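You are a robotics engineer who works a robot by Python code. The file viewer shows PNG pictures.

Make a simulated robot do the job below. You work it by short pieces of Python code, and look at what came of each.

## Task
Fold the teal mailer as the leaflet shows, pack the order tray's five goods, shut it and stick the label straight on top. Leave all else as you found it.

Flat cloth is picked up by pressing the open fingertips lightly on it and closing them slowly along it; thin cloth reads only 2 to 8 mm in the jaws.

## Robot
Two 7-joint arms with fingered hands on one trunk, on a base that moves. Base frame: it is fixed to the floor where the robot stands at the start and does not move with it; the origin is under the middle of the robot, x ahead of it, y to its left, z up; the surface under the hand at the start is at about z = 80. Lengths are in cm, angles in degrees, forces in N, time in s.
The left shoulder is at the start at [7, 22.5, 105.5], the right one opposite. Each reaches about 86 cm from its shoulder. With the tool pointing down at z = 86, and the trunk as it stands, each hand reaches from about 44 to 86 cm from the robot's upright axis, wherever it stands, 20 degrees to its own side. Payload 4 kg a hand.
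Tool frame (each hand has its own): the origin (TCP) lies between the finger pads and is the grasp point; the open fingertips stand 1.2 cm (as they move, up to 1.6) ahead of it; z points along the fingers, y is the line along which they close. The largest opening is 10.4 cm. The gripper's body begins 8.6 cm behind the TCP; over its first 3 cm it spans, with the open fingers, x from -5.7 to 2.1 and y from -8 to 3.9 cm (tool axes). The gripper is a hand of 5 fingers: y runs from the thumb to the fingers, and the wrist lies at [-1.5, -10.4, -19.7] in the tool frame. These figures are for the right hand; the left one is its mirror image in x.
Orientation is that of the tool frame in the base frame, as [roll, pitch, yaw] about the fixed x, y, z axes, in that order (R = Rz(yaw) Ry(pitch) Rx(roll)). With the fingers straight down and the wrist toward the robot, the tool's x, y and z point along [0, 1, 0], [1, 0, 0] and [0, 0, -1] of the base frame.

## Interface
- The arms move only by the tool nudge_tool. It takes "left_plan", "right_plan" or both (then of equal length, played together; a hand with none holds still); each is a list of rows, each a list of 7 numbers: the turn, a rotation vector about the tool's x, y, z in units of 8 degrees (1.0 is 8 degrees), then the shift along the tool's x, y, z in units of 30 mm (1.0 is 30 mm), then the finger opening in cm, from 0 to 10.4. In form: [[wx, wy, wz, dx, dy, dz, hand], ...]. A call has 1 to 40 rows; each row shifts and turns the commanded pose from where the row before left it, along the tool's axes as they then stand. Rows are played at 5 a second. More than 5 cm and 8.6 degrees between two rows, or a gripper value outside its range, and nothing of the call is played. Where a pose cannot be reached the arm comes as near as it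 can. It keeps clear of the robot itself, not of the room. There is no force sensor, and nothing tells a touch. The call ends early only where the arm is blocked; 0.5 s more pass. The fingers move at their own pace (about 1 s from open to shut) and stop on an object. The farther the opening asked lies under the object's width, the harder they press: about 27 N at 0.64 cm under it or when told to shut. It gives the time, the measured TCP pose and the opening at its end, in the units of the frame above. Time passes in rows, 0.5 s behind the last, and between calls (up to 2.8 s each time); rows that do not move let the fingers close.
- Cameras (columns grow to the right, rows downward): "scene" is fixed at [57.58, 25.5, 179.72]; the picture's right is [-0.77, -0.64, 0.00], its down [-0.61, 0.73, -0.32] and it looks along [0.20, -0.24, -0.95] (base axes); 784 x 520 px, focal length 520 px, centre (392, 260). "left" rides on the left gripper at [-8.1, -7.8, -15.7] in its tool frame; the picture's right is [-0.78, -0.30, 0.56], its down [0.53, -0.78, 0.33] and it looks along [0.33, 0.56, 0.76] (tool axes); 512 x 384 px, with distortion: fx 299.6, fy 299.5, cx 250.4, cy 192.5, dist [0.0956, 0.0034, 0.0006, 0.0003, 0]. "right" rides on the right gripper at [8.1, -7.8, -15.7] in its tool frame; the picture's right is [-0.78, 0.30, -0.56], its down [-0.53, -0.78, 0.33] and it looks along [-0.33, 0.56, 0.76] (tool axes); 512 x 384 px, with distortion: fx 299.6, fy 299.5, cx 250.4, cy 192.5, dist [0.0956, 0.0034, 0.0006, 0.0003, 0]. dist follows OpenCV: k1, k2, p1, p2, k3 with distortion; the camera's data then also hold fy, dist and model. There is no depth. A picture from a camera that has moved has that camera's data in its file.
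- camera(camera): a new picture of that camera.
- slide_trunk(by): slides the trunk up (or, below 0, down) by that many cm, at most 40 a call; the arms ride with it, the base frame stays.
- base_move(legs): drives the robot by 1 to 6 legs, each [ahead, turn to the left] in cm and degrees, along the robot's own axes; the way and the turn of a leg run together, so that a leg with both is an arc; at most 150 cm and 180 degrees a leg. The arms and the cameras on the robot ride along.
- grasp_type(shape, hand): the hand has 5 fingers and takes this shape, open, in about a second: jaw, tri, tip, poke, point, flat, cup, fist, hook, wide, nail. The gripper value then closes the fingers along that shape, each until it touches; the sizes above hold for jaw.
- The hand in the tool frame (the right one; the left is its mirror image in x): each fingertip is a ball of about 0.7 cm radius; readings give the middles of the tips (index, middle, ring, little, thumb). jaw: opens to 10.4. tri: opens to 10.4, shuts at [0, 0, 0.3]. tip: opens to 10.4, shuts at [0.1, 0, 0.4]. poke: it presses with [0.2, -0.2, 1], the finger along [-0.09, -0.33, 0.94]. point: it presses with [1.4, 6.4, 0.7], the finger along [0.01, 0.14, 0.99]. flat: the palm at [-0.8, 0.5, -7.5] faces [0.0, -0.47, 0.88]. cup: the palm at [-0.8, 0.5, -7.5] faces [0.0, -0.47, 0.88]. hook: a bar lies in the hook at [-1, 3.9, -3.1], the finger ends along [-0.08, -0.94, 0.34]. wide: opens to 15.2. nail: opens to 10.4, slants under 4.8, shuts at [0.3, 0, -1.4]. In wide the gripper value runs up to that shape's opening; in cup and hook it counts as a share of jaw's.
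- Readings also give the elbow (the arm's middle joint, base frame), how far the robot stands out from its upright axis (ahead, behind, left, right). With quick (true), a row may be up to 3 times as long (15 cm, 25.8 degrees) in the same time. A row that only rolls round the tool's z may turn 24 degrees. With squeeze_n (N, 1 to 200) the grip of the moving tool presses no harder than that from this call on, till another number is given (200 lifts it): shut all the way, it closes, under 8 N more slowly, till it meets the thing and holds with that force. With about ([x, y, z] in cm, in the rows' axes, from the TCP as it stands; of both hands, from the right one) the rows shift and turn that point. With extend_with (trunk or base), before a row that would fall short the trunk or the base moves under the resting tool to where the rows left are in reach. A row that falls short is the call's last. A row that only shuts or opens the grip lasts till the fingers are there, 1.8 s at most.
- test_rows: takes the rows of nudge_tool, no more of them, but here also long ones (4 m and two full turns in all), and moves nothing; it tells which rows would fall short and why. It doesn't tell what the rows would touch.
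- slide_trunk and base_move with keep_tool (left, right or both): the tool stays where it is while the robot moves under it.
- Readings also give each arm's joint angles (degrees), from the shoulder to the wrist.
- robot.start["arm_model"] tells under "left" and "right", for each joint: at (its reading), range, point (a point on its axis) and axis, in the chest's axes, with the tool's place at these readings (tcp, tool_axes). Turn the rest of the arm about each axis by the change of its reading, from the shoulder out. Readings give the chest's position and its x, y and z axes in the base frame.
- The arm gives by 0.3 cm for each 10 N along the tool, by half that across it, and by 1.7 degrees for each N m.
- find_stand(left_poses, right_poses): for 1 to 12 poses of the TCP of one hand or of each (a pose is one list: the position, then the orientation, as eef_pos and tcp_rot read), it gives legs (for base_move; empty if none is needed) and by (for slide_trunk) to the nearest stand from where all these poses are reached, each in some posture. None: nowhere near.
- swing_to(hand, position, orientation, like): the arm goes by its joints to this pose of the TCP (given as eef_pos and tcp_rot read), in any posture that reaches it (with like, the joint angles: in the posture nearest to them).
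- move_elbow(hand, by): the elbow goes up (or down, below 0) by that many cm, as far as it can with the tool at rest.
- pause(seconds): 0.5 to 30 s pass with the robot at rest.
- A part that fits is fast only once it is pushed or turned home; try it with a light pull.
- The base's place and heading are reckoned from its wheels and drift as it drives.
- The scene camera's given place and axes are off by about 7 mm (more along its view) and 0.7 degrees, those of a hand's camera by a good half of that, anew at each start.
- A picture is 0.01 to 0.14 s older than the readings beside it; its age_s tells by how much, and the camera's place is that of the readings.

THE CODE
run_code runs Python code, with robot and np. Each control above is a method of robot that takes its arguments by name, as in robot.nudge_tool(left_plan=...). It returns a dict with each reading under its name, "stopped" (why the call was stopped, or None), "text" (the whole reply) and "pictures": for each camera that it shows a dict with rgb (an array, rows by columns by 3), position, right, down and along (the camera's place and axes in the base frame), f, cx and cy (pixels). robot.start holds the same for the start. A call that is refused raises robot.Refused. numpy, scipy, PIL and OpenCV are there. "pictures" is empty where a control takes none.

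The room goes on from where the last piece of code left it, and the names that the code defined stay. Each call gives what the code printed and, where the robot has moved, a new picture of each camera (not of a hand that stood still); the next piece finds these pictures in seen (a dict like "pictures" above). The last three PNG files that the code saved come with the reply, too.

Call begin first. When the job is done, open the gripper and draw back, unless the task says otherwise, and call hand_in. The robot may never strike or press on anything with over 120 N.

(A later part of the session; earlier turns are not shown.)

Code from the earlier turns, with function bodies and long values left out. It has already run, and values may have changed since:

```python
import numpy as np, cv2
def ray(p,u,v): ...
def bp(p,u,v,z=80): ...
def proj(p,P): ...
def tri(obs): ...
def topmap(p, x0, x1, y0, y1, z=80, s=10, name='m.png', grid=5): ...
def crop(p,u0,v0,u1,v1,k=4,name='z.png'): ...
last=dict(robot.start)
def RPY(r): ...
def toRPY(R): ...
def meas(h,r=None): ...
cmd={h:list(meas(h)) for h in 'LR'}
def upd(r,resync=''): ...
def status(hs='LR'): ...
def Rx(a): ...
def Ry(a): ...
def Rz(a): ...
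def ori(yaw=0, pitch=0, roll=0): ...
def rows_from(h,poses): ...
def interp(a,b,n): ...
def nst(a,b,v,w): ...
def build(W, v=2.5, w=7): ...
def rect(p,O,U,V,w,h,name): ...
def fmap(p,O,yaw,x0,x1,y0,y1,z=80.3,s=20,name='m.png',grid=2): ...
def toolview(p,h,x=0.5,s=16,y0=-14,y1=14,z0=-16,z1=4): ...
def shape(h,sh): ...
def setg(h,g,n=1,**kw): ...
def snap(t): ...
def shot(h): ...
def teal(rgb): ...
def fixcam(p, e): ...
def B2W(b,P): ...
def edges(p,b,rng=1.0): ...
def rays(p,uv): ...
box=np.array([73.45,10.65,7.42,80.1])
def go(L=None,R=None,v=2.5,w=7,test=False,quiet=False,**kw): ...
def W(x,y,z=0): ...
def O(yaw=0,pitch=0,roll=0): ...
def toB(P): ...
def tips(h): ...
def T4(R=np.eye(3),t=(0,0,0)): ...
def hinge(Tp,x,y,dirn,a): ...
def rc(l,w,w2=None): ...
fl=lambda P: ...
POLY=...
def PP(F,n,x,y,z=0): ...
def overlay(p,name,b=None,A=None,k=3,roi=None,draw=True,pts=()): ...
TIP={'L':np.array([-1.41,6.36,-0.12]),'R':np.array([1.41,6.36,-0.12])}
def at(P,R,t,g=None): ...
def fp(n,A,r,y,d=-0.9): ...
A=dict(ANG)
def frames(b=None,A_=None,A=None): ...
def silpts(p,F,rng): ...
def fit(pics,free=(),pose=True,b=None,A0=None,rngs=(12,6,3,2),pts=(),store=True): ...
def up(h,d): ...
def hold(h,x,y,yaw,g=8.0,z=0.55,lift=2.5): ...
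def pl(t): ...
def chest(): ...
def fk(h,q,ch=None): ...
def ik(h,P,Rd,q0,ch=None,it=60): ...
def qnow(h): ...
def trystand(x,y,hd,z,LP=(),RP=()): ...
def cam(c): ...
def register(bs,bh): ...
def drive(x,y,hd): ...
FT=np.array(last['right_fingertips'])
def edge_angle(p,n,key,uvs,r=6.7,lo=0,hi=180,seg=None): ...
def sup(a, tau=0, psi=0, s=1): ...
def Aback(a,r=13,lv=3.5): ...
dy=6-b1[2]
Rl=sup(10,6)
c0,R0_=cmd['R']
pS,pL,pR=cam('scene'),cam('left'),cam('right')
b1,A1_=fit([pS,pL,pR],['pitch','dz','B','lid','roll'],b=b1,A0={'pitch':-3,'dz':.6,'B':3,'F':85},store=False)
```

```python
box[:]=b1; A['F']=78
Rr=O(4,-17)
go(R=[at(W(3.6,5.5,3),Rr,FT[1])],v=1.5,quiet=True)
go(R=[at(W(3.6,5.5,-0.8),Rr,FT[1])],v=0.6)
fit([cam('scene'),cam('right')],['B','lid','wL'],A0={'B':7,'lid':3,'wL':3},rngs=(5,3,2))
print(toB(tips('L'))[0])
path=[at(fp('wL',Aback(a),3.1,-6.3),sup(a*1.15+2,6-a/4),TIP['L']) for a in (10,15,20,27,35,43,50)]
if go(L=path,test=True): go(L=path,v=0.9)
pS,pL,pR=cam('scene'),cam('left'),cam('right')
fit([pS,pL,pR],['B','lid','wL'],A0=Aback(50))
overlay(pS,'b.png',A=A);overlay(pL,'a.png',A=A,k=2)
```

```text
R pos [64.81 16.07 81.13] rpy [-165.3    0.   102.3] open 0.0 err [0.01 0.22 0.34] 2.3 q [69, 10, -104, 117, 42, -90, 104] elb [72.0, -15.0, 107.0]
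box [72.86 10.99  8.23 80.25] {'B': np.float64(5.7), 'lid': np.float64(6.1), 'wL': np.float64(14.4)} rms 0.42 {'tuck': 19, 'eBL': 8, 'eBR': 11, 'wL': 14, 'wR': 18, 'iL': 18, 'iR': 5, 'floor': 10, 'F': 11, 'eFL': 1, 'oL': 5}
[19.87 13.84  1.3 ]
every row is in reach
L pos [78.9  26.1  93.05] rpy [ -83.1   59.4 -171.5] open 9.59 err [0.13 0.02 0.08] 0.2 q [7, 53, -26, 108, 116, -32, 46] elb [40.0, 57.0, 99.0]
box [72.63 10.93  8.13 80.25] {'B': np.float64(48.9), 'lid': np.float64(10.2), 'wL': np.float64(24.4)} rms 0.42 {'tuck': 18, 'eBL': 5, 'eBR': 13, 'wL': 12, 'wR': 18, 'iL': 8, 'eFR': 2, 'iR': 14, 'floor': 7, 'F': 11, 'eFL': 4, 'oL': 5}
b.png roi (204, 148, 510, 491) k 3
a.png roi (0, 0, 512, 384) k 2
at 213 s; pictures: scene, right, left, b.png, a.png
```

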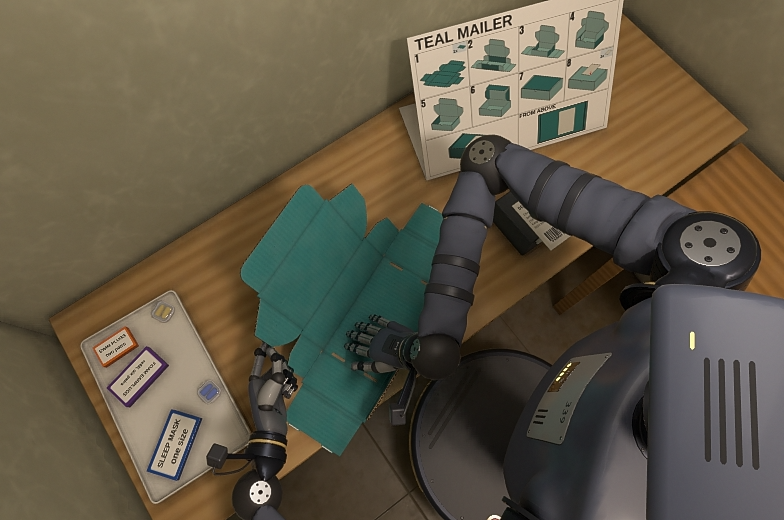

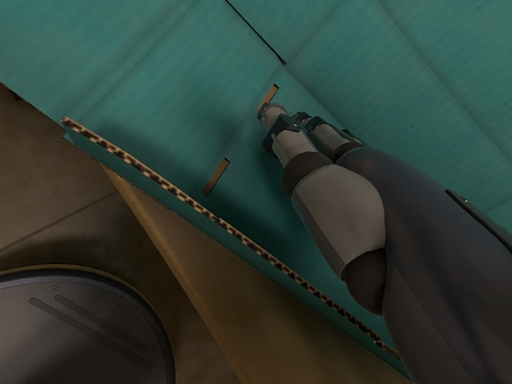

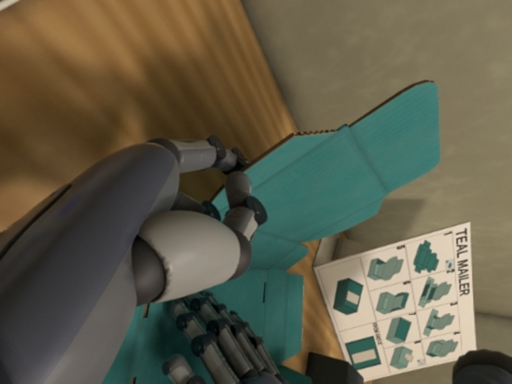

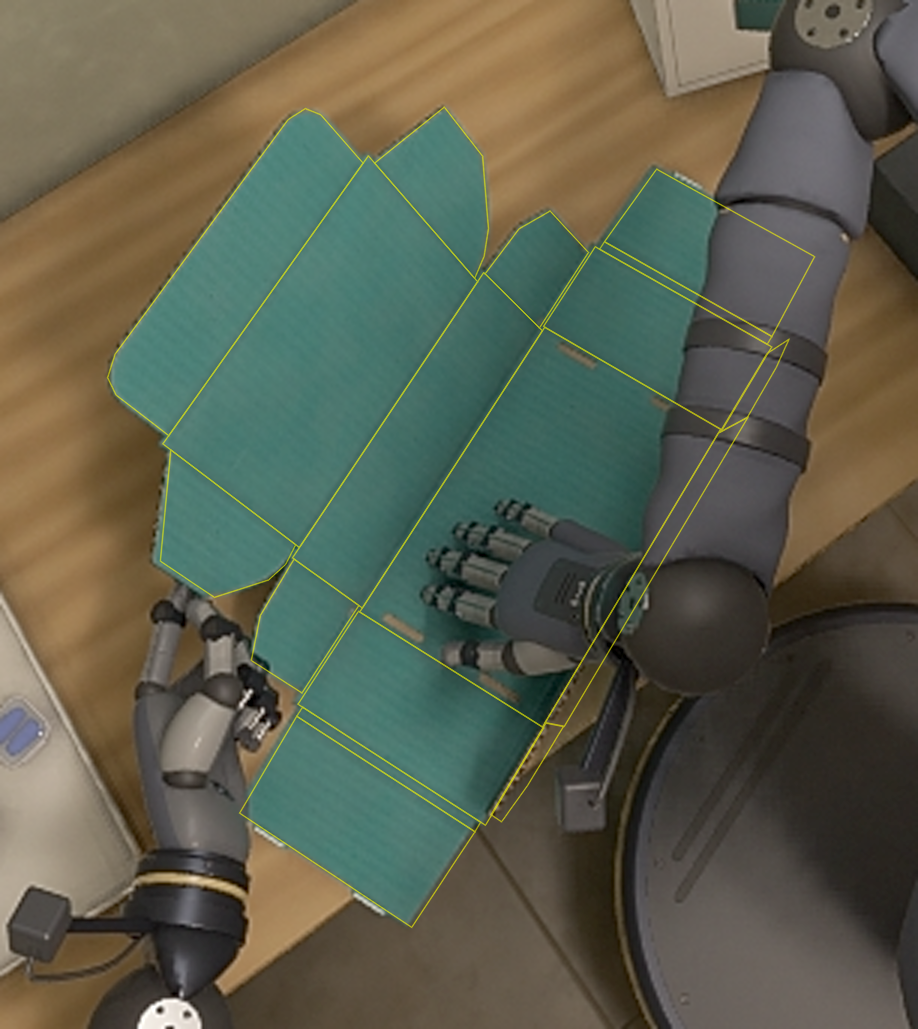

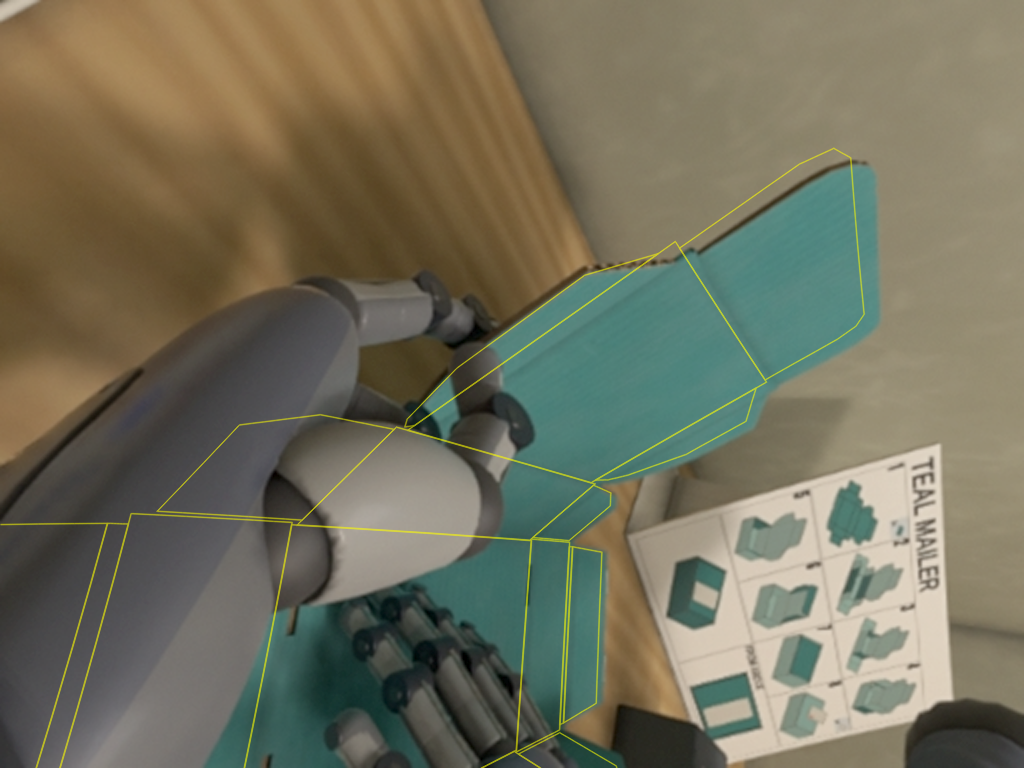

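```python
def Aback(a,r=13,lv=3.5):
    u=min(a,20+0.22*(a-20)); return {**A,'B':a,'lid':u*0.42,'wL':u*0.75}
path=[at(fp('wL',Aback(a),2.7,-6.3),sup(min(a*1.05+6,95),-8),TIP['L']) for a in (56,63,70,77,84,91,98)]
if go(L=path,test=True): go(L=path,v=0.9)
pS,pL,pR=cam('scene'),cam('left'),cam('right')
fit([pS,pL,pR],['B','lid','wL'],A0=Aback(98)); status('R')
overlay(pS,'b.png',A=A);overlay(pL,'a.png',A=A,k=2)
```

```text
every row is in reach
L pos [67.63 24.2  90.58] rpy [98.4 85.2  8.6] open 0.03 err [ 0.06  0.02 -0.  ] 0.2 q [-24, 32, -1, 114, 126, -44, -12] elb [27.0, 48.0, 92.0]
box [72.93 10.64  8.57 80.25] {'B': np.float64(100.4), 'lid': np.float64(10.2), 'wL': np.float64(-11.7)} rms 0.38 {'floor': 18, 'B': 46, 'lid': 18, 'eBL': 5, 'eBR': 11, 'wR': 2, 'iL': 6, 'oR': 2, 'iR': 7, 'wL': 3, 'oL': 5}
R pos [65.27 16.21 81.25] rpy [-166.4    0.   102.1] open 0.0 err [0.47 0.36 0.46] 3.4 q [69, 10, -104, 117, 41, -90, 104] elb [72.0, -15.0, 107.0]
b.png roi (249, 166, 509, 489) k 3
a.png roi (0, 0, 512, 384) k 2
at 216 s; pictures: scene, left, b.png, a.png
```

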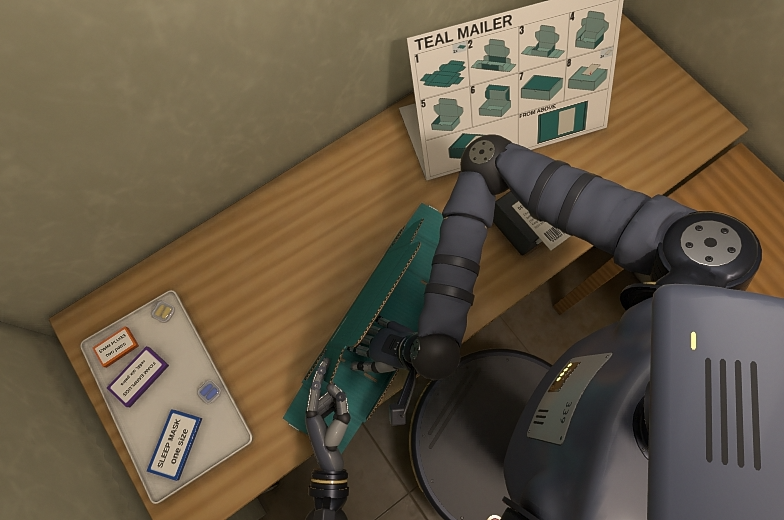

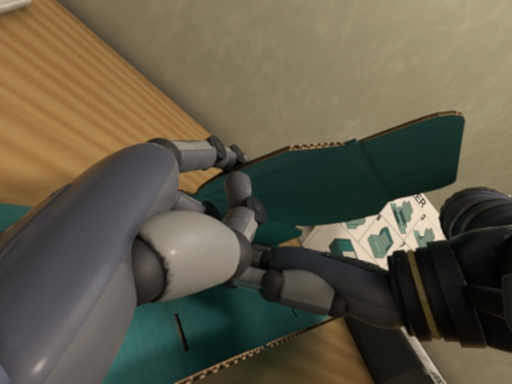

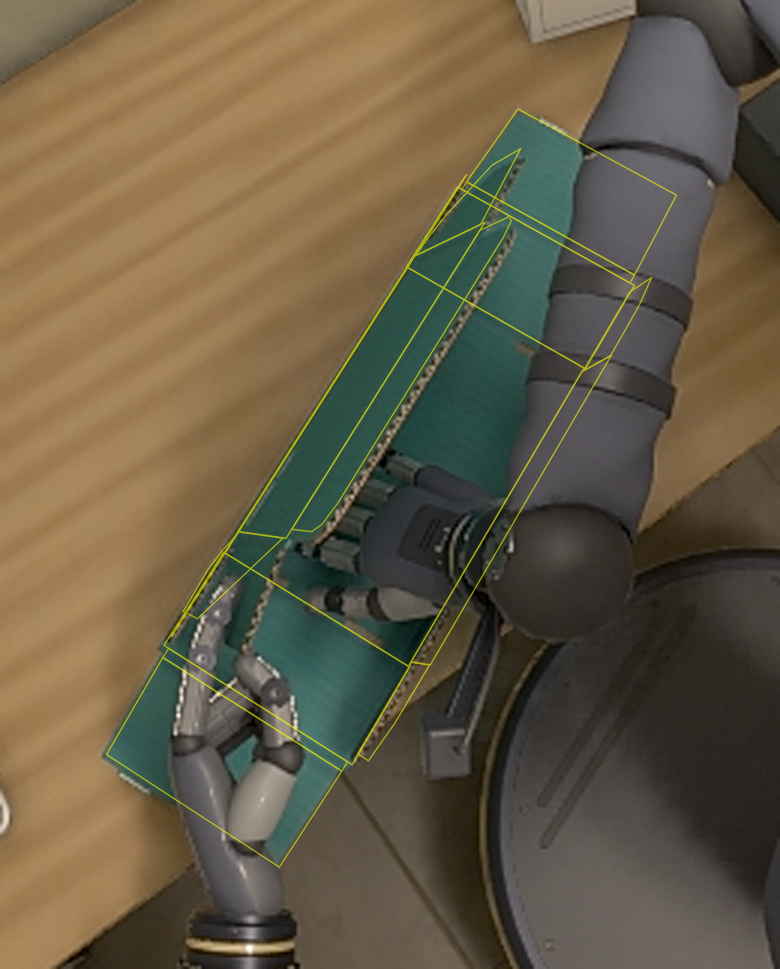

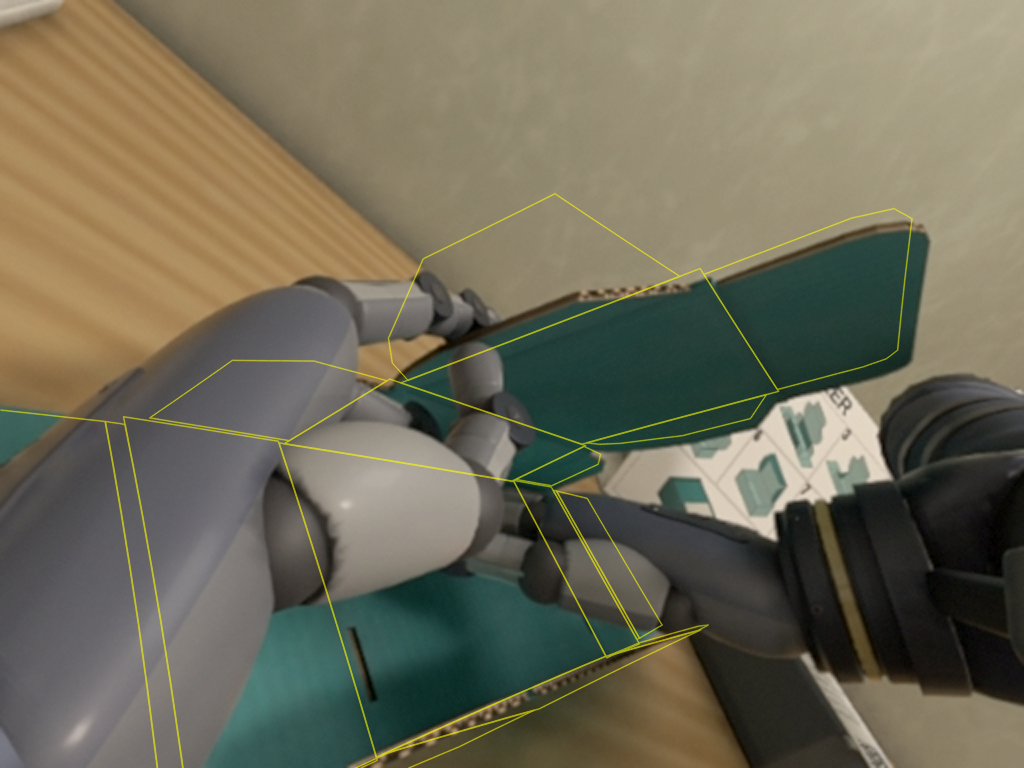

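```python
A['wL']=15
path=[at(fp('wL',{**A,'B':a,'lid':l,'wL':w_},2.7,-6.3),sup(min(a+12,95),-5),TIP['L']) for a,l,w_ in ((90,9,18),(80,6,12),(70,4,8),(60,2,4),(54,0,2))]
go(L=path,v=1.2)
go(L=(cmd['L'][0]+Rz(box[2])@[0,5,1],),v=1.2)
pS,pL,pR=cam('scene'),cam('left'),cam('right')
fit([pS,pL,pR],['B','lid','wL'],A0={'B':62,'lid':2,'wL':5})
overlay(pS,'b.png',A=A);overlay(pL,'a.png',A=A,k=2)
```

```text
L pos [79.66 25.52 91.61] rpy [ -85.2   65.9 -171.7] open 0.03 err [-0.02  0.28 -0.01] 0.2 q [6, 49, -26, 106, 116, -29, 38] elb [40.0, 56.0, 97.0]
L pos [79.05 30.58 92.65] rpy [ -85.2   65.9 -171.6] open 0.03 err [0.11 0.39 0.03] 0.1 q [1, 53, -17, 104, 124, -35, 32] elb [37.0, 57.0, 98.0]
box [72.61 10.94  8.18 80.25] {'B': np.float64(54.9), 'lid': np.float64(1.6), 'wL': np.float64(9.7)} rms 0.39 {'tuck': 19, 'eBL': 7, 'eBR': 13, 'wL': 18, 'wR': 17, 'iL': 8, 'iR': 13, 'floor': 8, 'F': 11, 'eFL': 4, 'oL': 5}
b.png roi (203, 148, 510, 491) k 3
a.png roi (0, 0, 512, 384) k 2
at 222 s; pictures: scene, left, b.png, a.png
```

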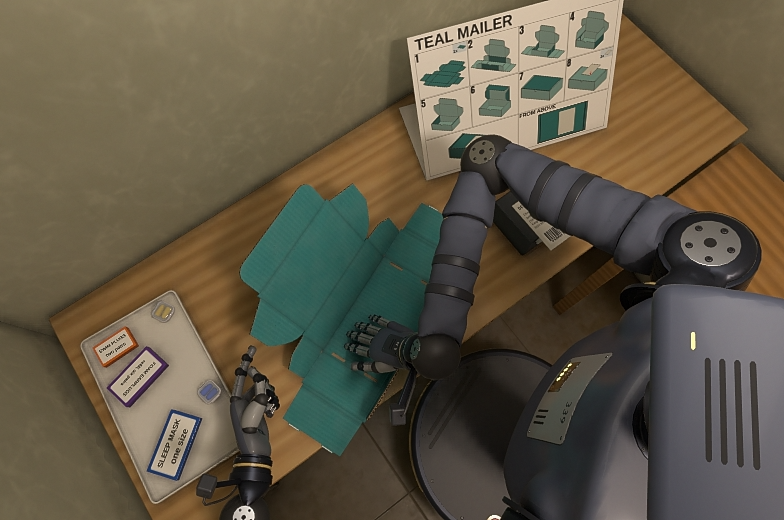

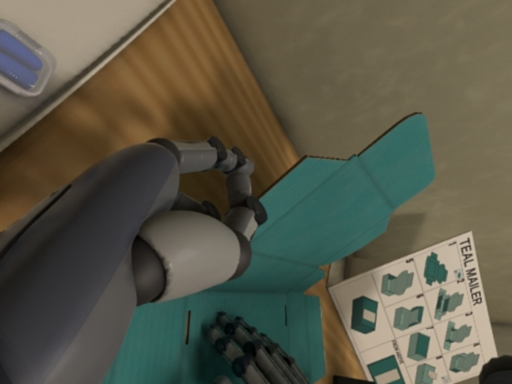

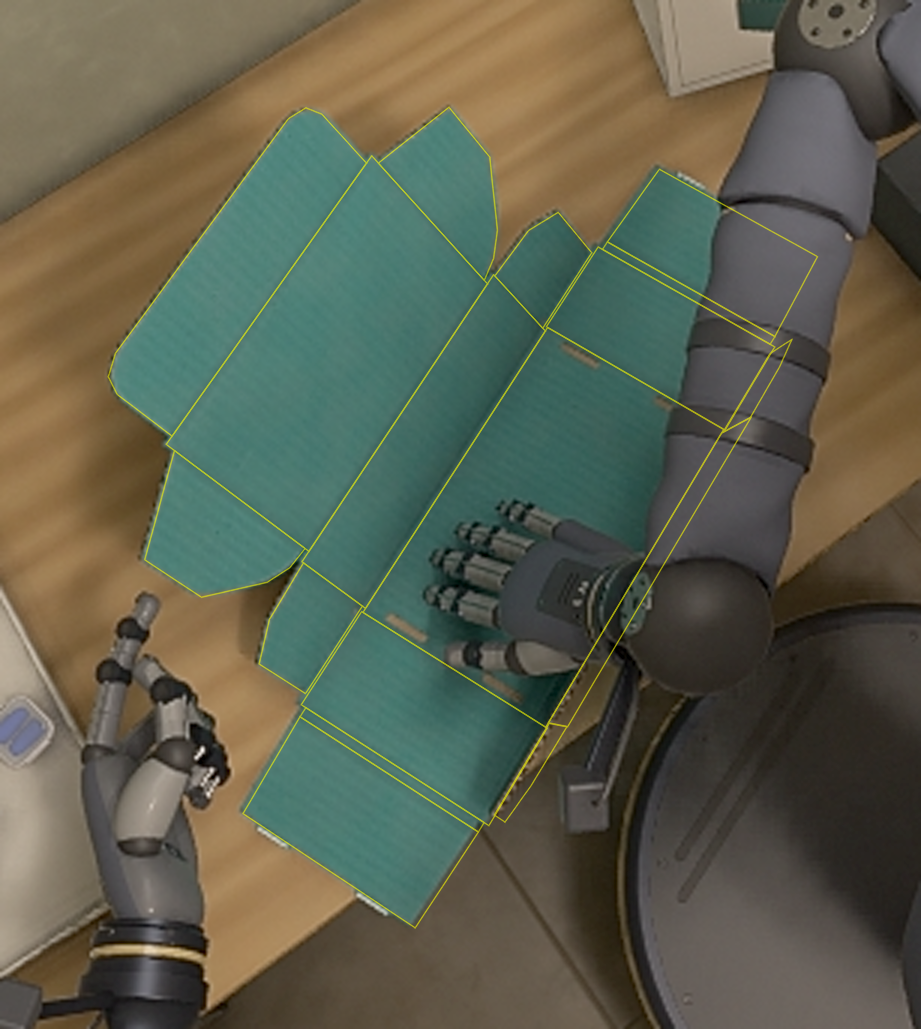

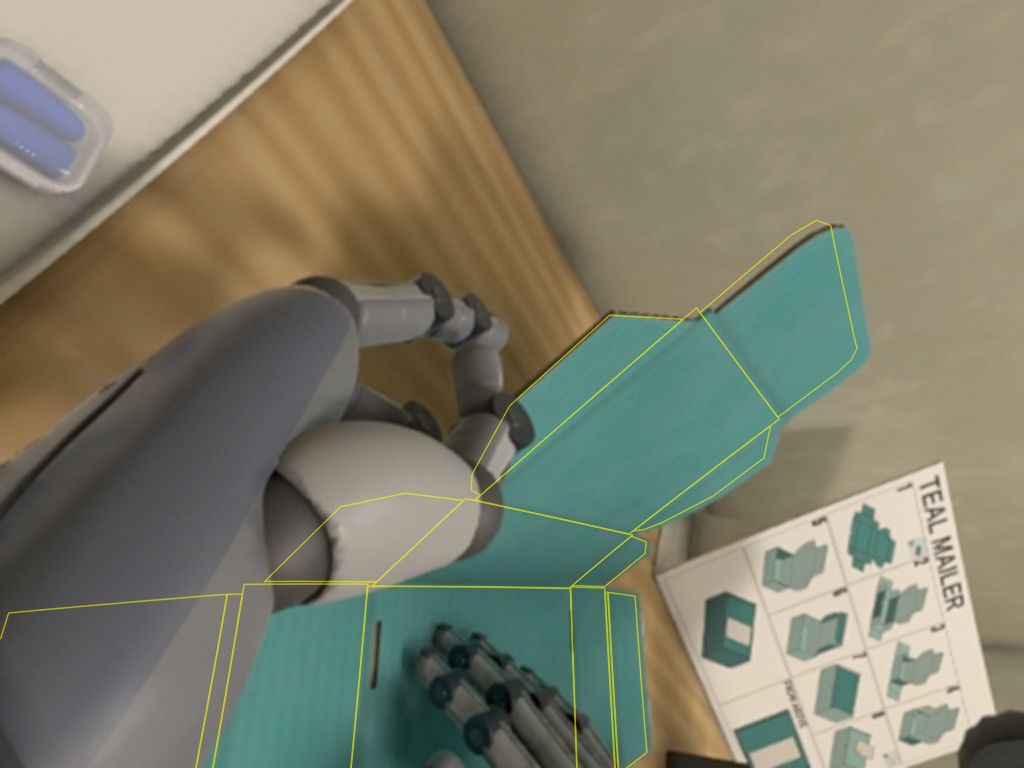

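```python
MCP=np.array([(1.0,3.1,-8.1),(-1.0,3.2,-8.2),(-2.9,2.9,-8.3),(-4.7,2.2,-8.6)])
CURL=[[(-1,3.3,-3.1),(-1,0,-3.1),(-0.9,-0.6,-4.9)],[(-2.8,2.7,-3.5),(-2.7,0,-3.5),(-2.5,-0.8,-5.6)],[(-4.3,1.8,-4.6),(-4,-0.3,-4.5),(-3.7,-1,-6.2)]]
SH={'jaw10':[[(.8,4.7,-3.6),(.7,5.5,-1.2),(.6,5.8,.3)],[(-1.1,6.3,-4.2),(-1.1,6.5,-1.2),(-1.1,5.9,.4)],[(-2.9,5.5,-4),(-2.9,6,-1.6),(-2.85,5.95,0)],[(-4.5,4.7,-5.3),(-4.4,5.5,-3.4),(-4.35,5.7,-1.9)],[(.6,-2.5,-9.8),(.5,-3.9,-5.1),(.2,-5.1,-2.1),(0,-5.9,.25)]],
'jaw5':[[(.8,4.3,-3.6),(.7,3.9,-1.2),(.64,3.24,.4)],[(-1,5.3,-3.5),(-1,4.5,-.8),(-1,3.2,.4)],[(-2.8,4.6,-3.7),(-2.7,4.1,-1.3),(-2.7,3.3,.1)],[(-4.5,3.6,-4.6),(-4.3,3.7,-2.6),(-4.25,3.5,-1.15)],[(.6,-2.5,-9.8),(.5,-4.1,-5.1),(.2,-4.1,-1.8),(0,-3.2,.22)]],
'jaw0':[[(.8,1.8,-3.6),(.7,1.0,-1.2),(.64,.6,.4)],[(-1,3.3,-2.9),(-1,1.7,-.6),(-1.1,.6,.45)],[(-2.8,2.4,-3.4),(-2.7,1.3,-1.2),(-2.7,.6,.07)],[(-4.5,1.6,-4.6),(-4.3,1,-2.6),(-4.25,.6,-1.17)],[(.6,-2.5,-9.8),(.5,-2.6,-4.9),(.2,-1.4,-1.7),(0,-.75,.3)]],
'point':[[(1.25,5.4,-4.3),(1.35,6.2,-1.8),(1.4,6.35,-.1)]]+CURL+[[(.8,-2.5,-9.8),(1.4,-.8,-5.8),(1.7,1.7,-3.6),(1.8,3.2,-2.75)]],
'poke':[[(.6,1.8,-3.4),(.35,1.1,-1.1),(.16,.47,.37)]]+CURL+[[(.6,-2.5,-9.8),(.8,-4.1,-5.2),(1,-1.4,-2.8),(1.16,.1,-3.8)]],
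'tip0':[[(.6,1.8,-3.4),(.35,1.0,-1.1),(.2,.5,.4)]]+CURL+[[(.6,-2.5,-9.8),(.5,-3.2,-5.1),(.2,-2.2,-1.7),(0,-1,.3)]],
'tip10':[[(.6,4.3,-3.5),(.3,5,-1.1),(0,5.6,.3)]]+CURL+[[(.6,-2.5,-9.8),(.5,-3.9,-5.1),(.2,-5.1,-2),(0,-5.7,.3)]],
'flat':[[(1.15,6.8,-5.4),(1.2,8.6,-3.7),(1.28,9.6,-2.5)],[(-1,7.4,-5.1),(-1.1,9.5,-3.1),(-1.1,10.6,-1.85)],[(-3.1,6.8,-5.4),(-3.2,8.7,-3.6),(-3.25,9.7,-2.4)],[(-5,5,-5.8),(-5.2,6.3,-4.4),(-5.34,7.2,-3.3)],[(1.2,-2.5,-9.8),(2.8,.8,-7.4),(3.6,3.6,-5.8),(4.05,5.66,-4.7)]]}
def hshape(sh,g=0):
    mix=lambda a,b,t:[np.array(x)*(1-t)+np.array(y)*t for x,y in zip(SH[a],SH[b])]
    if sh=='jaw': return mix('jaw0','jaw5',g/5) if g<5 else mix('jaw5','jaw10',(g-5)/5.4)
    if sh=='tip': return mix('tip0','tip10',g/10)
    return [np.array(x) for x in SH[sh]]
def spheres(h,sh,g=0):
    S=[];J=hshape(sh,g)
    def cap(n,a,b,r0,r1,k=4):
        for t in np.linspace(0,1,k): S.append((n,*(np.array(a)*(1-t)+np.array(b)*t),r0*(1-t)+r1*t))
    for i,n in enumerate(['idx','mid','ring','lit']):
        cap(n+'1',MCP[i],J[i][0],1.0,.85,5);cap(n+'2',J[i][0],J[i][1],.85,.8);cap(n+'3',J[i][1],J[i][2],.8,.7,3)
        cap('palm',MCP[i]+[0,-1,-.4],(MCP[i][0]*.6-.7,-5.3,-12.9),1.3,1.7,7)
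    T=J[4];cap('thenar',T[0]*.8+T[1]*.2,T[0]*.35+T[1]*.65,1.5,1.5,3);cap('th1',T[1],T[2],1.05,.85);cap('th2',T[2],T[3],.85,.7)
    cap('flange',(-1.5,-7,-15.2),(-1.5,-8.3,-17),3.7,3.7,2);cap('wrist',(-1.5,-10.4,-19.7),(-1.5,-10.4,-19.7),4.3,4.3,1);cap('cam',(8.4,-8.2,-16.4),(2,-8.3,-17),2,.8,4)
    P=np.array([s_[1:] for s_ in S]); 
    if h=='L': P[:,0]*=-1
    return [s_[0] for s_ in S],P
def hworld(h,sh,t):
    n,P=spheres(h,sh,t[2] if len(t)>2 and t[2] is not None else 0); return n,P[:,:3]@t[1].T+t[0],P[:,3]
def pdist(F,n,X):
    Q=(X-F[n][:3,3])@F[n][:3,:3]; V=np.array(POLY[n],float); d=np.full(len(X),1e9); sg=[]
    for a,c in zip(V,np.roll(V,-1,0)):
        e=c-a; t=np.clip(((Q[:,:2]-a)@e)/(e@e),0,1); d=np.minimum(d,np.linalg.norm(Q[:,:2]-a-t[:,None]*e,axis=1)); sg.append(e[0]*(Q[:,1]-a[1])-e[1]*(Q[:,0]-a[0]))
    sg=np.array(sg); ins=(sg>=0).all(0)|(sg<=0).all(0); d[ins]=0
    return np.hypot(d,Q[:,2]+0.1)-0.1
def ontable(X): return X[:,0]>60.0+(X[:,1]-10)*0.245-1.5
def clear(h,sh,t,A_=None,thr=0.4,other=None,skip=(),lab=''):
    F=frames(A=A_ or A); nm,X,r=hworld(h,sh,t); out=[]
    for n in POLY:
        if n in skip: continue
        d=pdist(F,n,X)-r; js={}
        for i in np.where(d<thr)[0]: js[nm[i]]=min(js.get(nm[i],9),d[i])
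        if js: out.append(n+':'+','.join('%s %.1f'%kv for kv in sorted(js.items(),key=lambda x:x[1])[:3]))
    d=np.where(ontable(X),X[:,2]-r-80,9); i=d.argmin()
    if d[i]<thr and 'table' not in skip: out.append('table:%s %.1f'%(nm[i],d[i]))
    if other:
        n2,X2,r2=hworld(*other); D=np.linalg.norm(X[:,None]-X2,axis=2)-r[:,None]-r2; i,j=np.unravel_index(D.argmin(),D.shape)
        if D[i,j]<3: out.append('hands:%s-%s %.1f'%(nm[i],n2[j],D[i,j]))
    print(lab,h,' | '.join(out))
JM=np.array([-1.1,5.9,.4])
A['F']=80
tR=at(W(-3,3,0.7),O(10,15),JM,10.4)
print(toB(tR[0]),tR[0]+tR[1]@[-1.5,-10.4,-19.7])
def Aback(a):
    u=max(0,min((a-55)*0.8,20+0.22*(a-20))); return {**A,'B':a,'lid':2+u*0.25,'wL':8+u*0.4}
def poseB(a): return at(fp('wL',Aback(a),2.7,-6.3),sup(min(a+10,95+(a-85)*0.25),-8,-max(0,a-85)*0.4),TIP['L'])
for a in (60,100,115,130,138):
    clear('R','jaw',tR,Aback(a),skip=('floor',),lab=a); t=poseB(a); clear('L','point',t,Aback(a),other=('R','jaw',tR),lab=a); print('   wrist',toB(t[0]+t[1]@[1.5,-10.4,-19.7]))
```

```text
[-8.91  3.08 -0.44] [49.44  6.57 96.15]
60 R F:idx1 -0.2,lit1 0.3 | table:mid3 0.2
60 L wL:idx3 0.1,idx2 0.3
   wrist [-0.5  34.8  13.26]
100 R F:idx1 -0.2,lit1 0.3 | table:mid3 0.2
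100 L wL:th2 0.1,idx3 0.1
   wrist [-9.62 34.4   5.26]
115 R F:idx1 -0.2,lit1 0.3 | table:mid3 0.2
115 L wL:th2 -0.0,idx3 0.1 | iL:palm -0.1
   wrist [-11.92  33.75   0.78]
130 R F:idx1 -0.2,lit1 0.3 | table:mid3 0.2
130 L eFL:mid3 -0.7,mid2 -0.6,ring3 -0.6 | wL:th2 -0.1,idx3 0.1 | oL:lit1 -0.7,lit3 -0.5,lit2 -0.3 | rL:lit1 -0.9,lit3 -0.4,palm 0.3 | iL:palm -1.3,lit1 -1.0,lit3 -0.2 | table:palm -2.2
   wrist [-13.32  32.86  -4.29]
138 R F:idx1 -0.2,lit1 0.3 | lid:ring1 0.2,mid1 0.2,palm 0.3 | table:mid3 0.2
138 L eFL:mid2 -0.8,ring2 -0.7,th1 -0.5 | wL:th2 -0.1,idx3 0.1,idx2 0.3 | oL:ring1 -0.6,ring2 -0.2,lit1 -0.2 | rL:ring1 -0.9,palm 0.1 | iL:palm -1.1,ring1 -0.9 | table:palm -4.2
   wrist [-13.66  32.3   -7.18]
at 222 s; pictures: none, as the robot has not moved
```

```python
tR=at(W(-2.8,3,0.7),O(12,12),JM,10.4)
def poseB(a): return at(fp('wL',Aback(a),2.6,-6.3),sup(min(a+10,95+(a-85)*0.35),-8,max(0,a-85)*0.35),TIP['L'])
q=qnow('L')
for a in (60,100,115,130,138):
    clear('R','jaw',tR,Aback(a),skip=('floor',),lab=a); t=poseB(a); clear('L','point',t,Aback(a),other=('R','jaw',tR),lab=a); print('   wrist',toB(t[0]+t[1]@[1.5,-10.4,-19.7]))
go(L=[poseB(a) for a in (60,80,100,115,130,138)],test=True)
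go(R=[up('R',9),(tR[0]+[0,0,9],tR[1]),tR],test=True)
```

```text
60 R F:idx1 0.3 | table:mid3 0.2
60 L wL:idx3 0.1,idx2 0.3
   wrist [-0.48 34.7  13.25]
100 R F:idx1 0.3 | table:mid3 0.2
100 L wL:th2 -0.2,idx3 0.1
   wrist [-10.15  34.9    9.14]
115 R F:idx1 0.3 | table:mid3 0.2
115 L wL:th2 -0.5,idx3 0.1
   wrist [-13.61  34.88   8.37]
130 R F:idx1 0.3 | table:mid3 0.2
130 L eFL:mid2 -0.4,mid3 -0.4,ring2 0.1 | wL:th2 -0.2,idx3 0.1
   wrist [-16.71  34.67   6.74]
138 R F:idx1 0.3 | lid:ring1 -0.3,palm -0.3,lit1 -0.3 | tuck:flange -0.7,palm 0.0 | table:mid3 0.2
138 L eFL:mid2 -0.9,ring2 -0.1,mid3 0.2 | wL:th2 -0.0,idx3 0.1,th1 0.3
   wrist [-18.17  34.49   5.54]
every row is in reach
every row is in reach
at 222 s; pictures: scene
```

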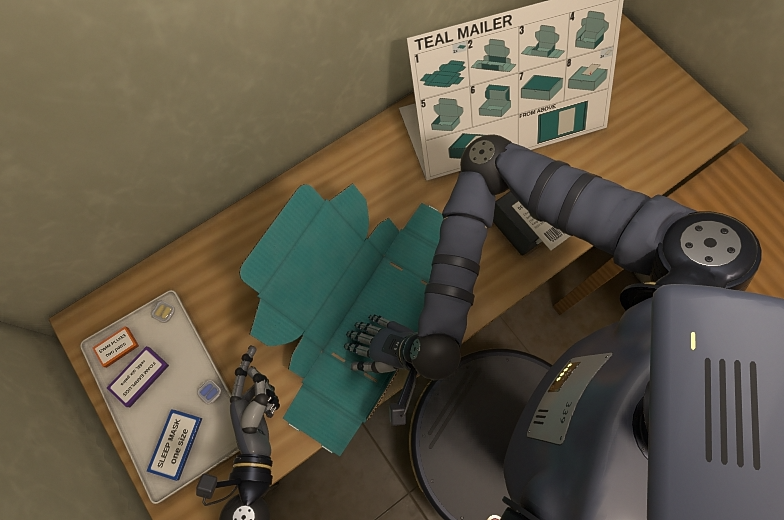

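```python
go(R=[up('R',2),(cmd['R'][0]+[-2,0,10],)],v=1.5)
shape('R','jaw'); setg('R',10.4)
tR=at(W(-2.8,4,0.7),O(12,12),JM,10.4)
go(R=[(tR[0]+[0,0,9],tR[1]),(tR[0]+[0,0,1.5],tR[1])],v=1.5)
upd(robot.move_elbow(hand='right',by=8))
go(R=(tR[0]+[0,0,-0.75],tR[1]),v=0.6)
print(toB(tips('R')),toB(last['right_elbow']))
pS,pL,pR=cam('scene'),cam('left'),cam('right')
fit([pS,pL,pR],['B','lid','wL','F'],rngs=(5,3,2))
```

```text
R pos [62.94 15.81 90.67] rpy [-162.9   -0.2  102.3] open 0.0 err [ 0.14 -0.04 -0.12] 0.3 q [76, 9, -92, 125, 57, -100, 106] elb [73.0, -14.0, 111.0]
R pos [63.36 13.47 81.46] rpy [168.5  -0.1 110.2] open 9.85 err [-0.04 -0.04 -0.15] 0.5 q [67, 10, -121, 131, 5, -102, 113] elb [71.0, -15.0, 105.0]
R pos [63.2  13.63 79.87] rpy [166.9  -0.1 110. ] open 9.75 err [-0.2   0.12  0.51] 1.1 q [74, 3, -131, 128, 8, -100, 126] elb [72.0, -11.0, 108.0]
[[ -3.63   5.75   0.65]
 [ -2.92   4.14   0.72]
 [ -2.77   2.45   0.96]
 [ -3.27   0.79   2.62]
 [-14.66   2.77  -1.75]] [ -3.5  -21.98  28.08]
box [71.24 10.48 10.88 80.25] {'B': np.float64(53.6), 'lid': np.float64(2.8), 'wL': np.float64(-7.1), 'F': np.float64(88.0)} rms 0.43 {'floor': 11, 'F': 28, 'tuck': 19, 'eFL': 15, 'eFR': 7, 'eBL': 12, 'eBR': 11, 'wL': 7, 'wR': 17, 'oL': 10, 'iL': 15, 'oR': 4, 'iR': 18}
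at 230 s; pictures: scene, right
```

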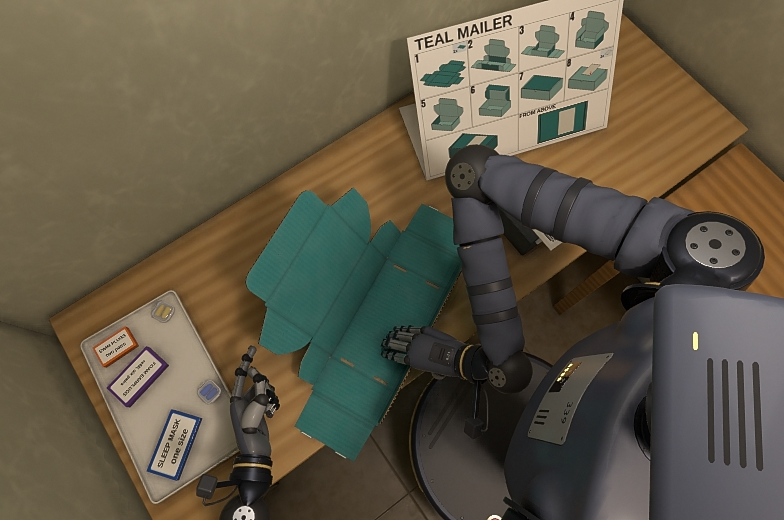

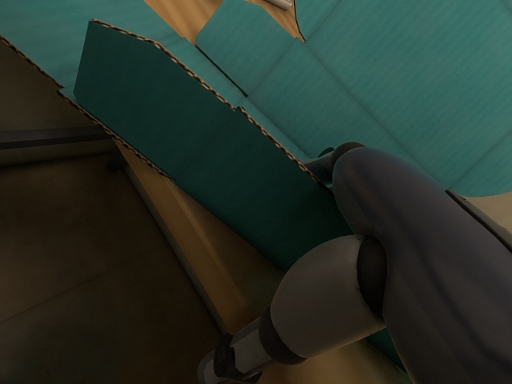

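```python
fit([pS,pL,pR],['B','lid','wL','F'],A0={'wL':8},rngs=(5,3,2))
print(toB(tips('R')))
overlay(pS,'b.png',A=A);overlay(pR,'a.png',A=A,k=2)
tR=(*meas('R'),10.4)
def poseB(a): return at(fp('wL',Aback(a),2.6,-6.3),sup(min(a+10,95+(a-85)*0.25),-8+max(0,a-100)*0.3,max(0,a-85)*0.45),TIP['L'])
for a in (60,100,115,130,138):
    clear('R','jaw',tR,Aback(a),skip=('floor','table'),lab=a); t=poseB(a); clear('L','point',t,Aback(a),other=('R','jaw',tR),lab=a)
```

```text
box [71.21 10.48 10.95 80.25] {'B': np.float64(53.5), 'lid': np.float64(2.9), 'wL': np.float64(11.4), 'F': np.float64(88.3)} rms 0.39 {'floor': 16, 'F': 34, 'tuck': 18, 'eFL': 15, 'eFR': 11, 'eBL': 12, 'eBR': 10, 'wL': 22, 'wR': 18, 'oL': 10, 'iL': 9, 'oR': 4, 'iR': 17}
[[ -1.88   6.09   0.65]
 [ -1.25   4.45   0.72]
 [ -1.19   2.76   0.96]
 [ -1.77   1.13   2.62]
 [-13.05   3.65  -1.75]]
b.png roi (209, 152, 512, 497) k 3
a.png roi (0, 0, 512, 384) k 2
60 R F:palm 0.2
60 L wL:idx3 0.1,idx2 0.3
100 R F:palm 0.2
100 L wL:th2 -0.2,idx3 0.1
115 R F:palm 0.2
115 L wL:th2 -0.7,idx3 0.1
130 R F:palm 0.2
130 L eFL:ring2 -0.7,mid2 -0.3,ring3 0.1 | wL:th2 -0.8,th1 -0.1,idx3 0.1
138 R F:palm 0.2 | lid:ring1 -0.7,mid1 -0.7,palm -0.6 | tuck:flange -1.6,palm -0.0
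138 L eFL:ring1 -0.5,ring2 -0.5,mid2 -0.5 | wL:th2 -0.8,th1 -0.6,idx3 0.1
at 230 s; pictures: b.png, a.png
```

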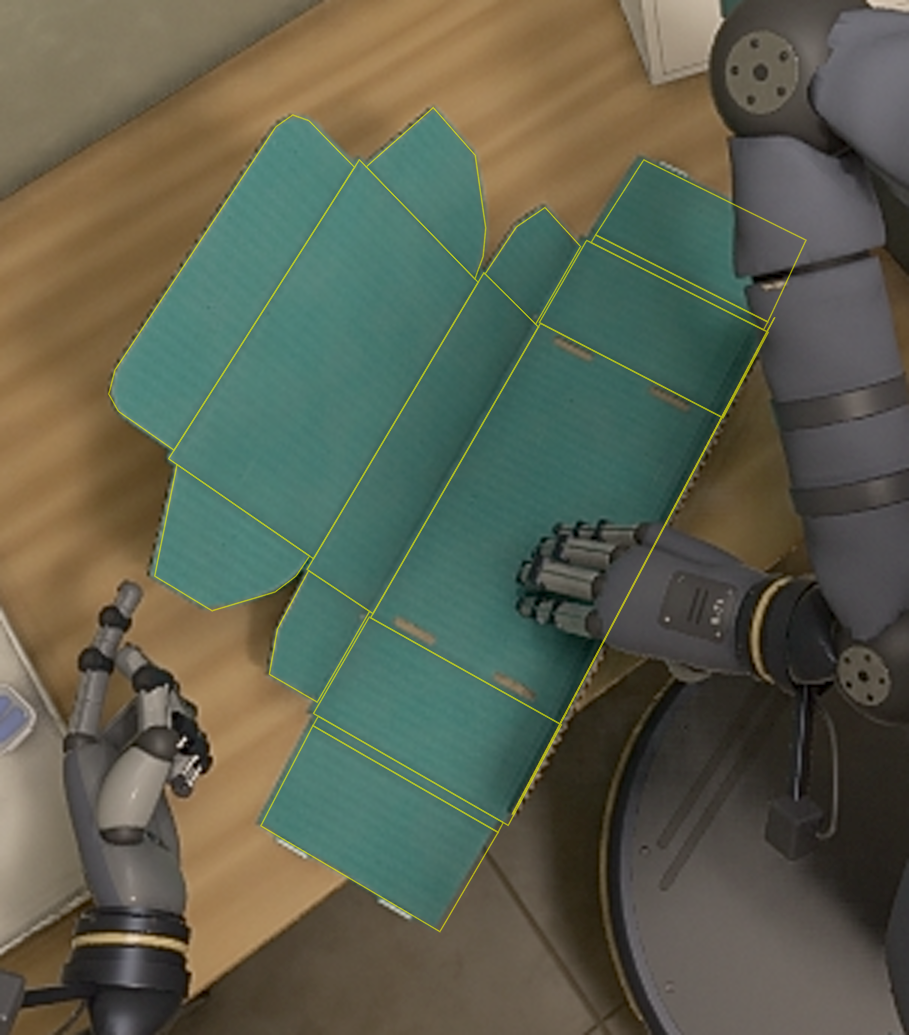

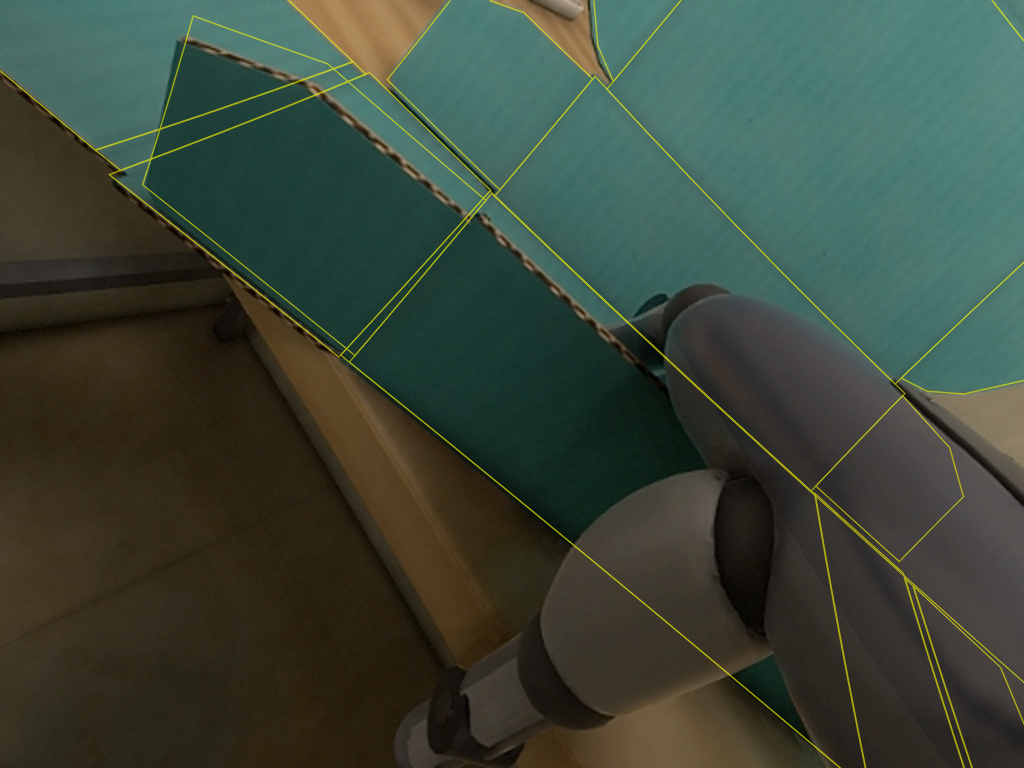

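```python
def poseB(a): return at(fp('wL',Aback(a),2.8,-6.3),sup(min(a+10,95+(a-85)*0.4),-12,max(0,a-85)*0.45),TIP['L'])
A0=dict(A)
pre=[at(fp('wL',A0,8,-6.3,-1.8),sup(62,-5),TIP['L']),at(fp('wL',A0,2.8,-6.3,-1.8),sup(62,-5),TIP['L'])]
go(L=pre,v=1.2)
go(L=[poseB(a) for a in (58,66,74,82,90,98,106,114,121,128)],v=1.0)
pS,pL,pR=cam('scene'),cam('left'),cam('right')
fit([pS,pL],['B','lid'],A0=Aback(128)); status('R')
overlay(pS,'b.png',A=A);overlay(pL,'a.png',A=A,k=2)
```

```text
L pos [77.55 26.04 91.6 ] rpy [ -85.    62.3 -169.6] open 0.03 err [-0.03  0.27 -0.36] 0.6 q [2, 55, -27, 111, 118, -24, 41] elb [38.0, 58.0, 99.0]
L pos [60.88 23.68 86.07] rpy [140.5  61.1  53.4] open 0.03 err [0.13 0.19 0.  ] 0.4 q [-40, 29, 4, 123, 115, -40, -34] elb [19.0, 46.0, 96.0]
box [72.04 10.78 14.32 80.25] {'B': np.float64(130.8), 'lid': np.float64(9.8)} rms 0.57 {'floor': 25, 'B': 18, 'eFL': 1, 'wL': 6, 'oL': 7, 'iL': 6, 'oR': 5, 'iR': 13, 'F': 6, 'lid': 1, 'eBL': 2, 'eBR': 3}
R pos [63.46 13.57 79.93] rpy [166.7   0.1 110.1] open 10.14 err [0.06 0.06 0.57] 1.3 q [74, 3, -131, 128, 8, -100, 126] elb [72.0, -11.0, 108.0]
b.png roi (262, 166, 512, 497) k 3
a.png roi (0, 0, 512, 384) k 2
at 239 s; pictures: scene, left, b.png, a.png
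```

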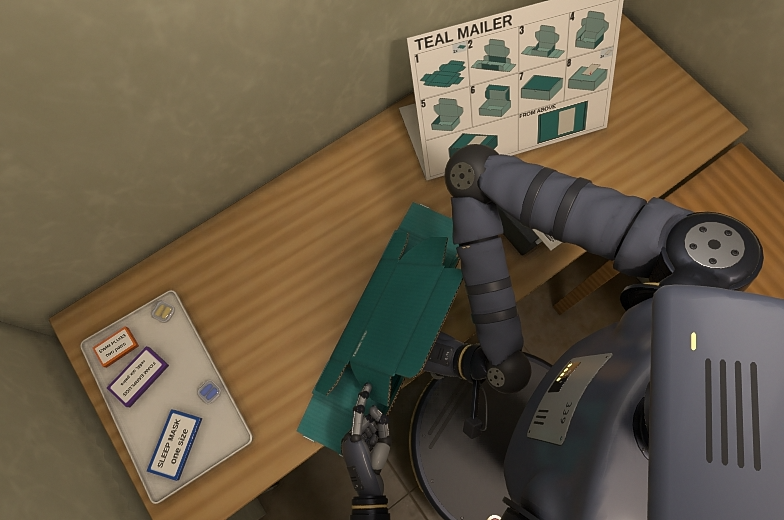

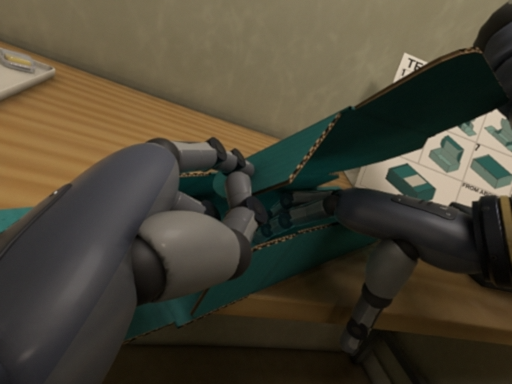

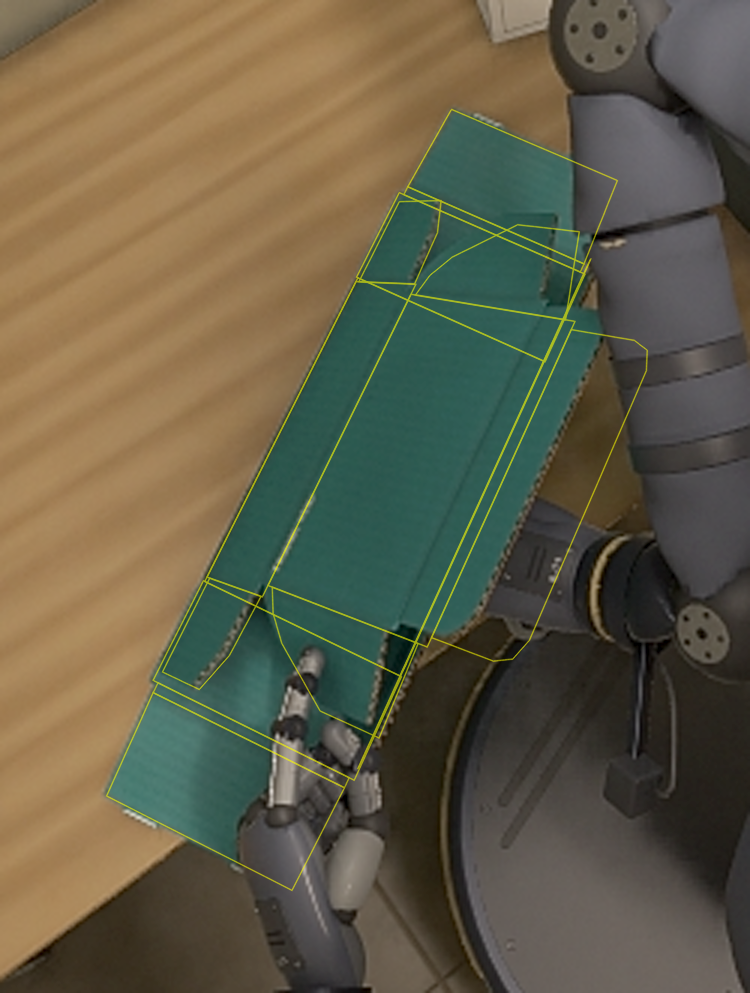

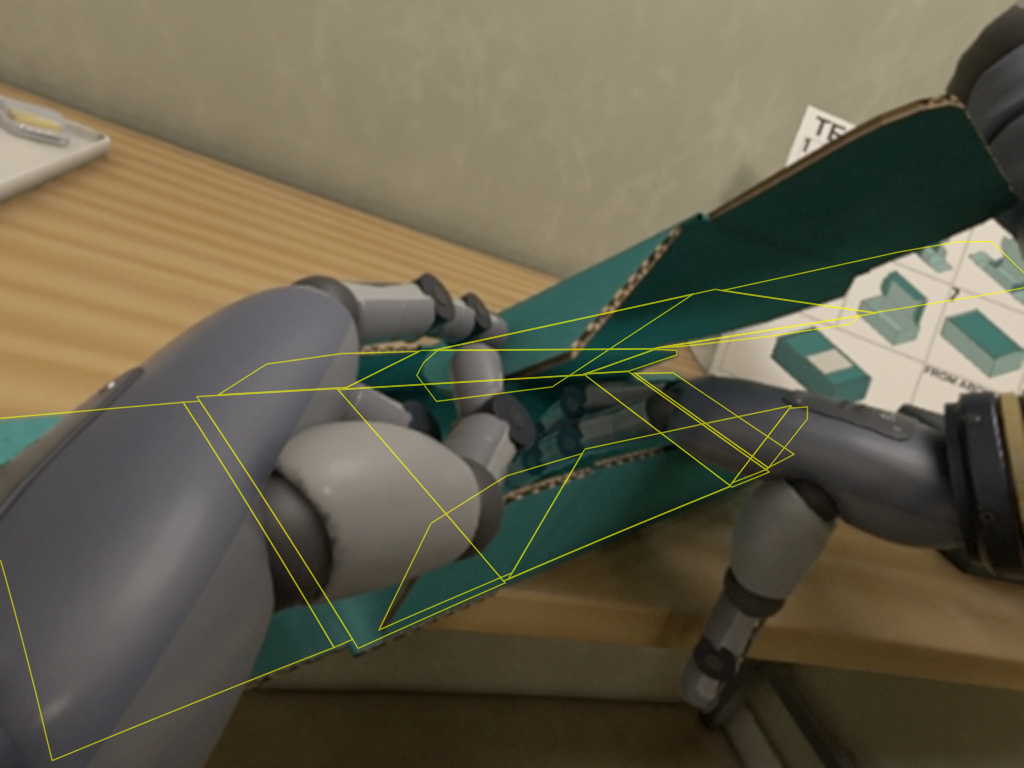

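```python
def U(x,y,roi=(0,0),k=2): return np.array([(x+.5)/k-.5+roi[0],(y+.5)/k-.5+roi[1]])
ro=(262,166)
pts=[(pS,'lid',(13.4,10.2),U(402,625,ro,3)),(pS,'wR',(5.85,10.8),U(557,213,ro,3)),(pS,'wL',(5.85,-10.8),U(372,724,ro,3)),(pL,'lid',(13.4,10.2),U(700,213)),(pL,'wL',(5.85,-10.8),U(575,355)),(pS,'eBL',(6.4,-5),U(197,685,ro,3)),(pS,'eBR',(6.4,5),U(440,205,ro,3)),(pS,'iL',(6.6,-6.3),U(107,795,ro,3)),(pS,'iR',(6.6,6.3),U(451,110,ro,3))]
fit([],['B','lid','wL'],pts=pts,A0={'B':125,'lid':0})
overlay(pS,'b.png',A=A);overlay(pL,'a.png',A=A,k=2)
p,R,pts_,_=fk('R',qnow('R')); F=frames(A=A); X=np.linspace(pts_[3],pts_[5],20); print(pdist(F,'tuck',X).min())
```

```text
box [72.03 10.75 14.32 80.25] {'B': np.float64(129.0), 'lid': np.float64(2.1), 'wL': np.float64(38.0)} rms 1.71 {}
b.png roi (262, 166, 502, 497) k 3
a.png roi (0, 0, 512, 384) k 2
4.547230334529979
at 239 s; pictures: b.png, a.png
```

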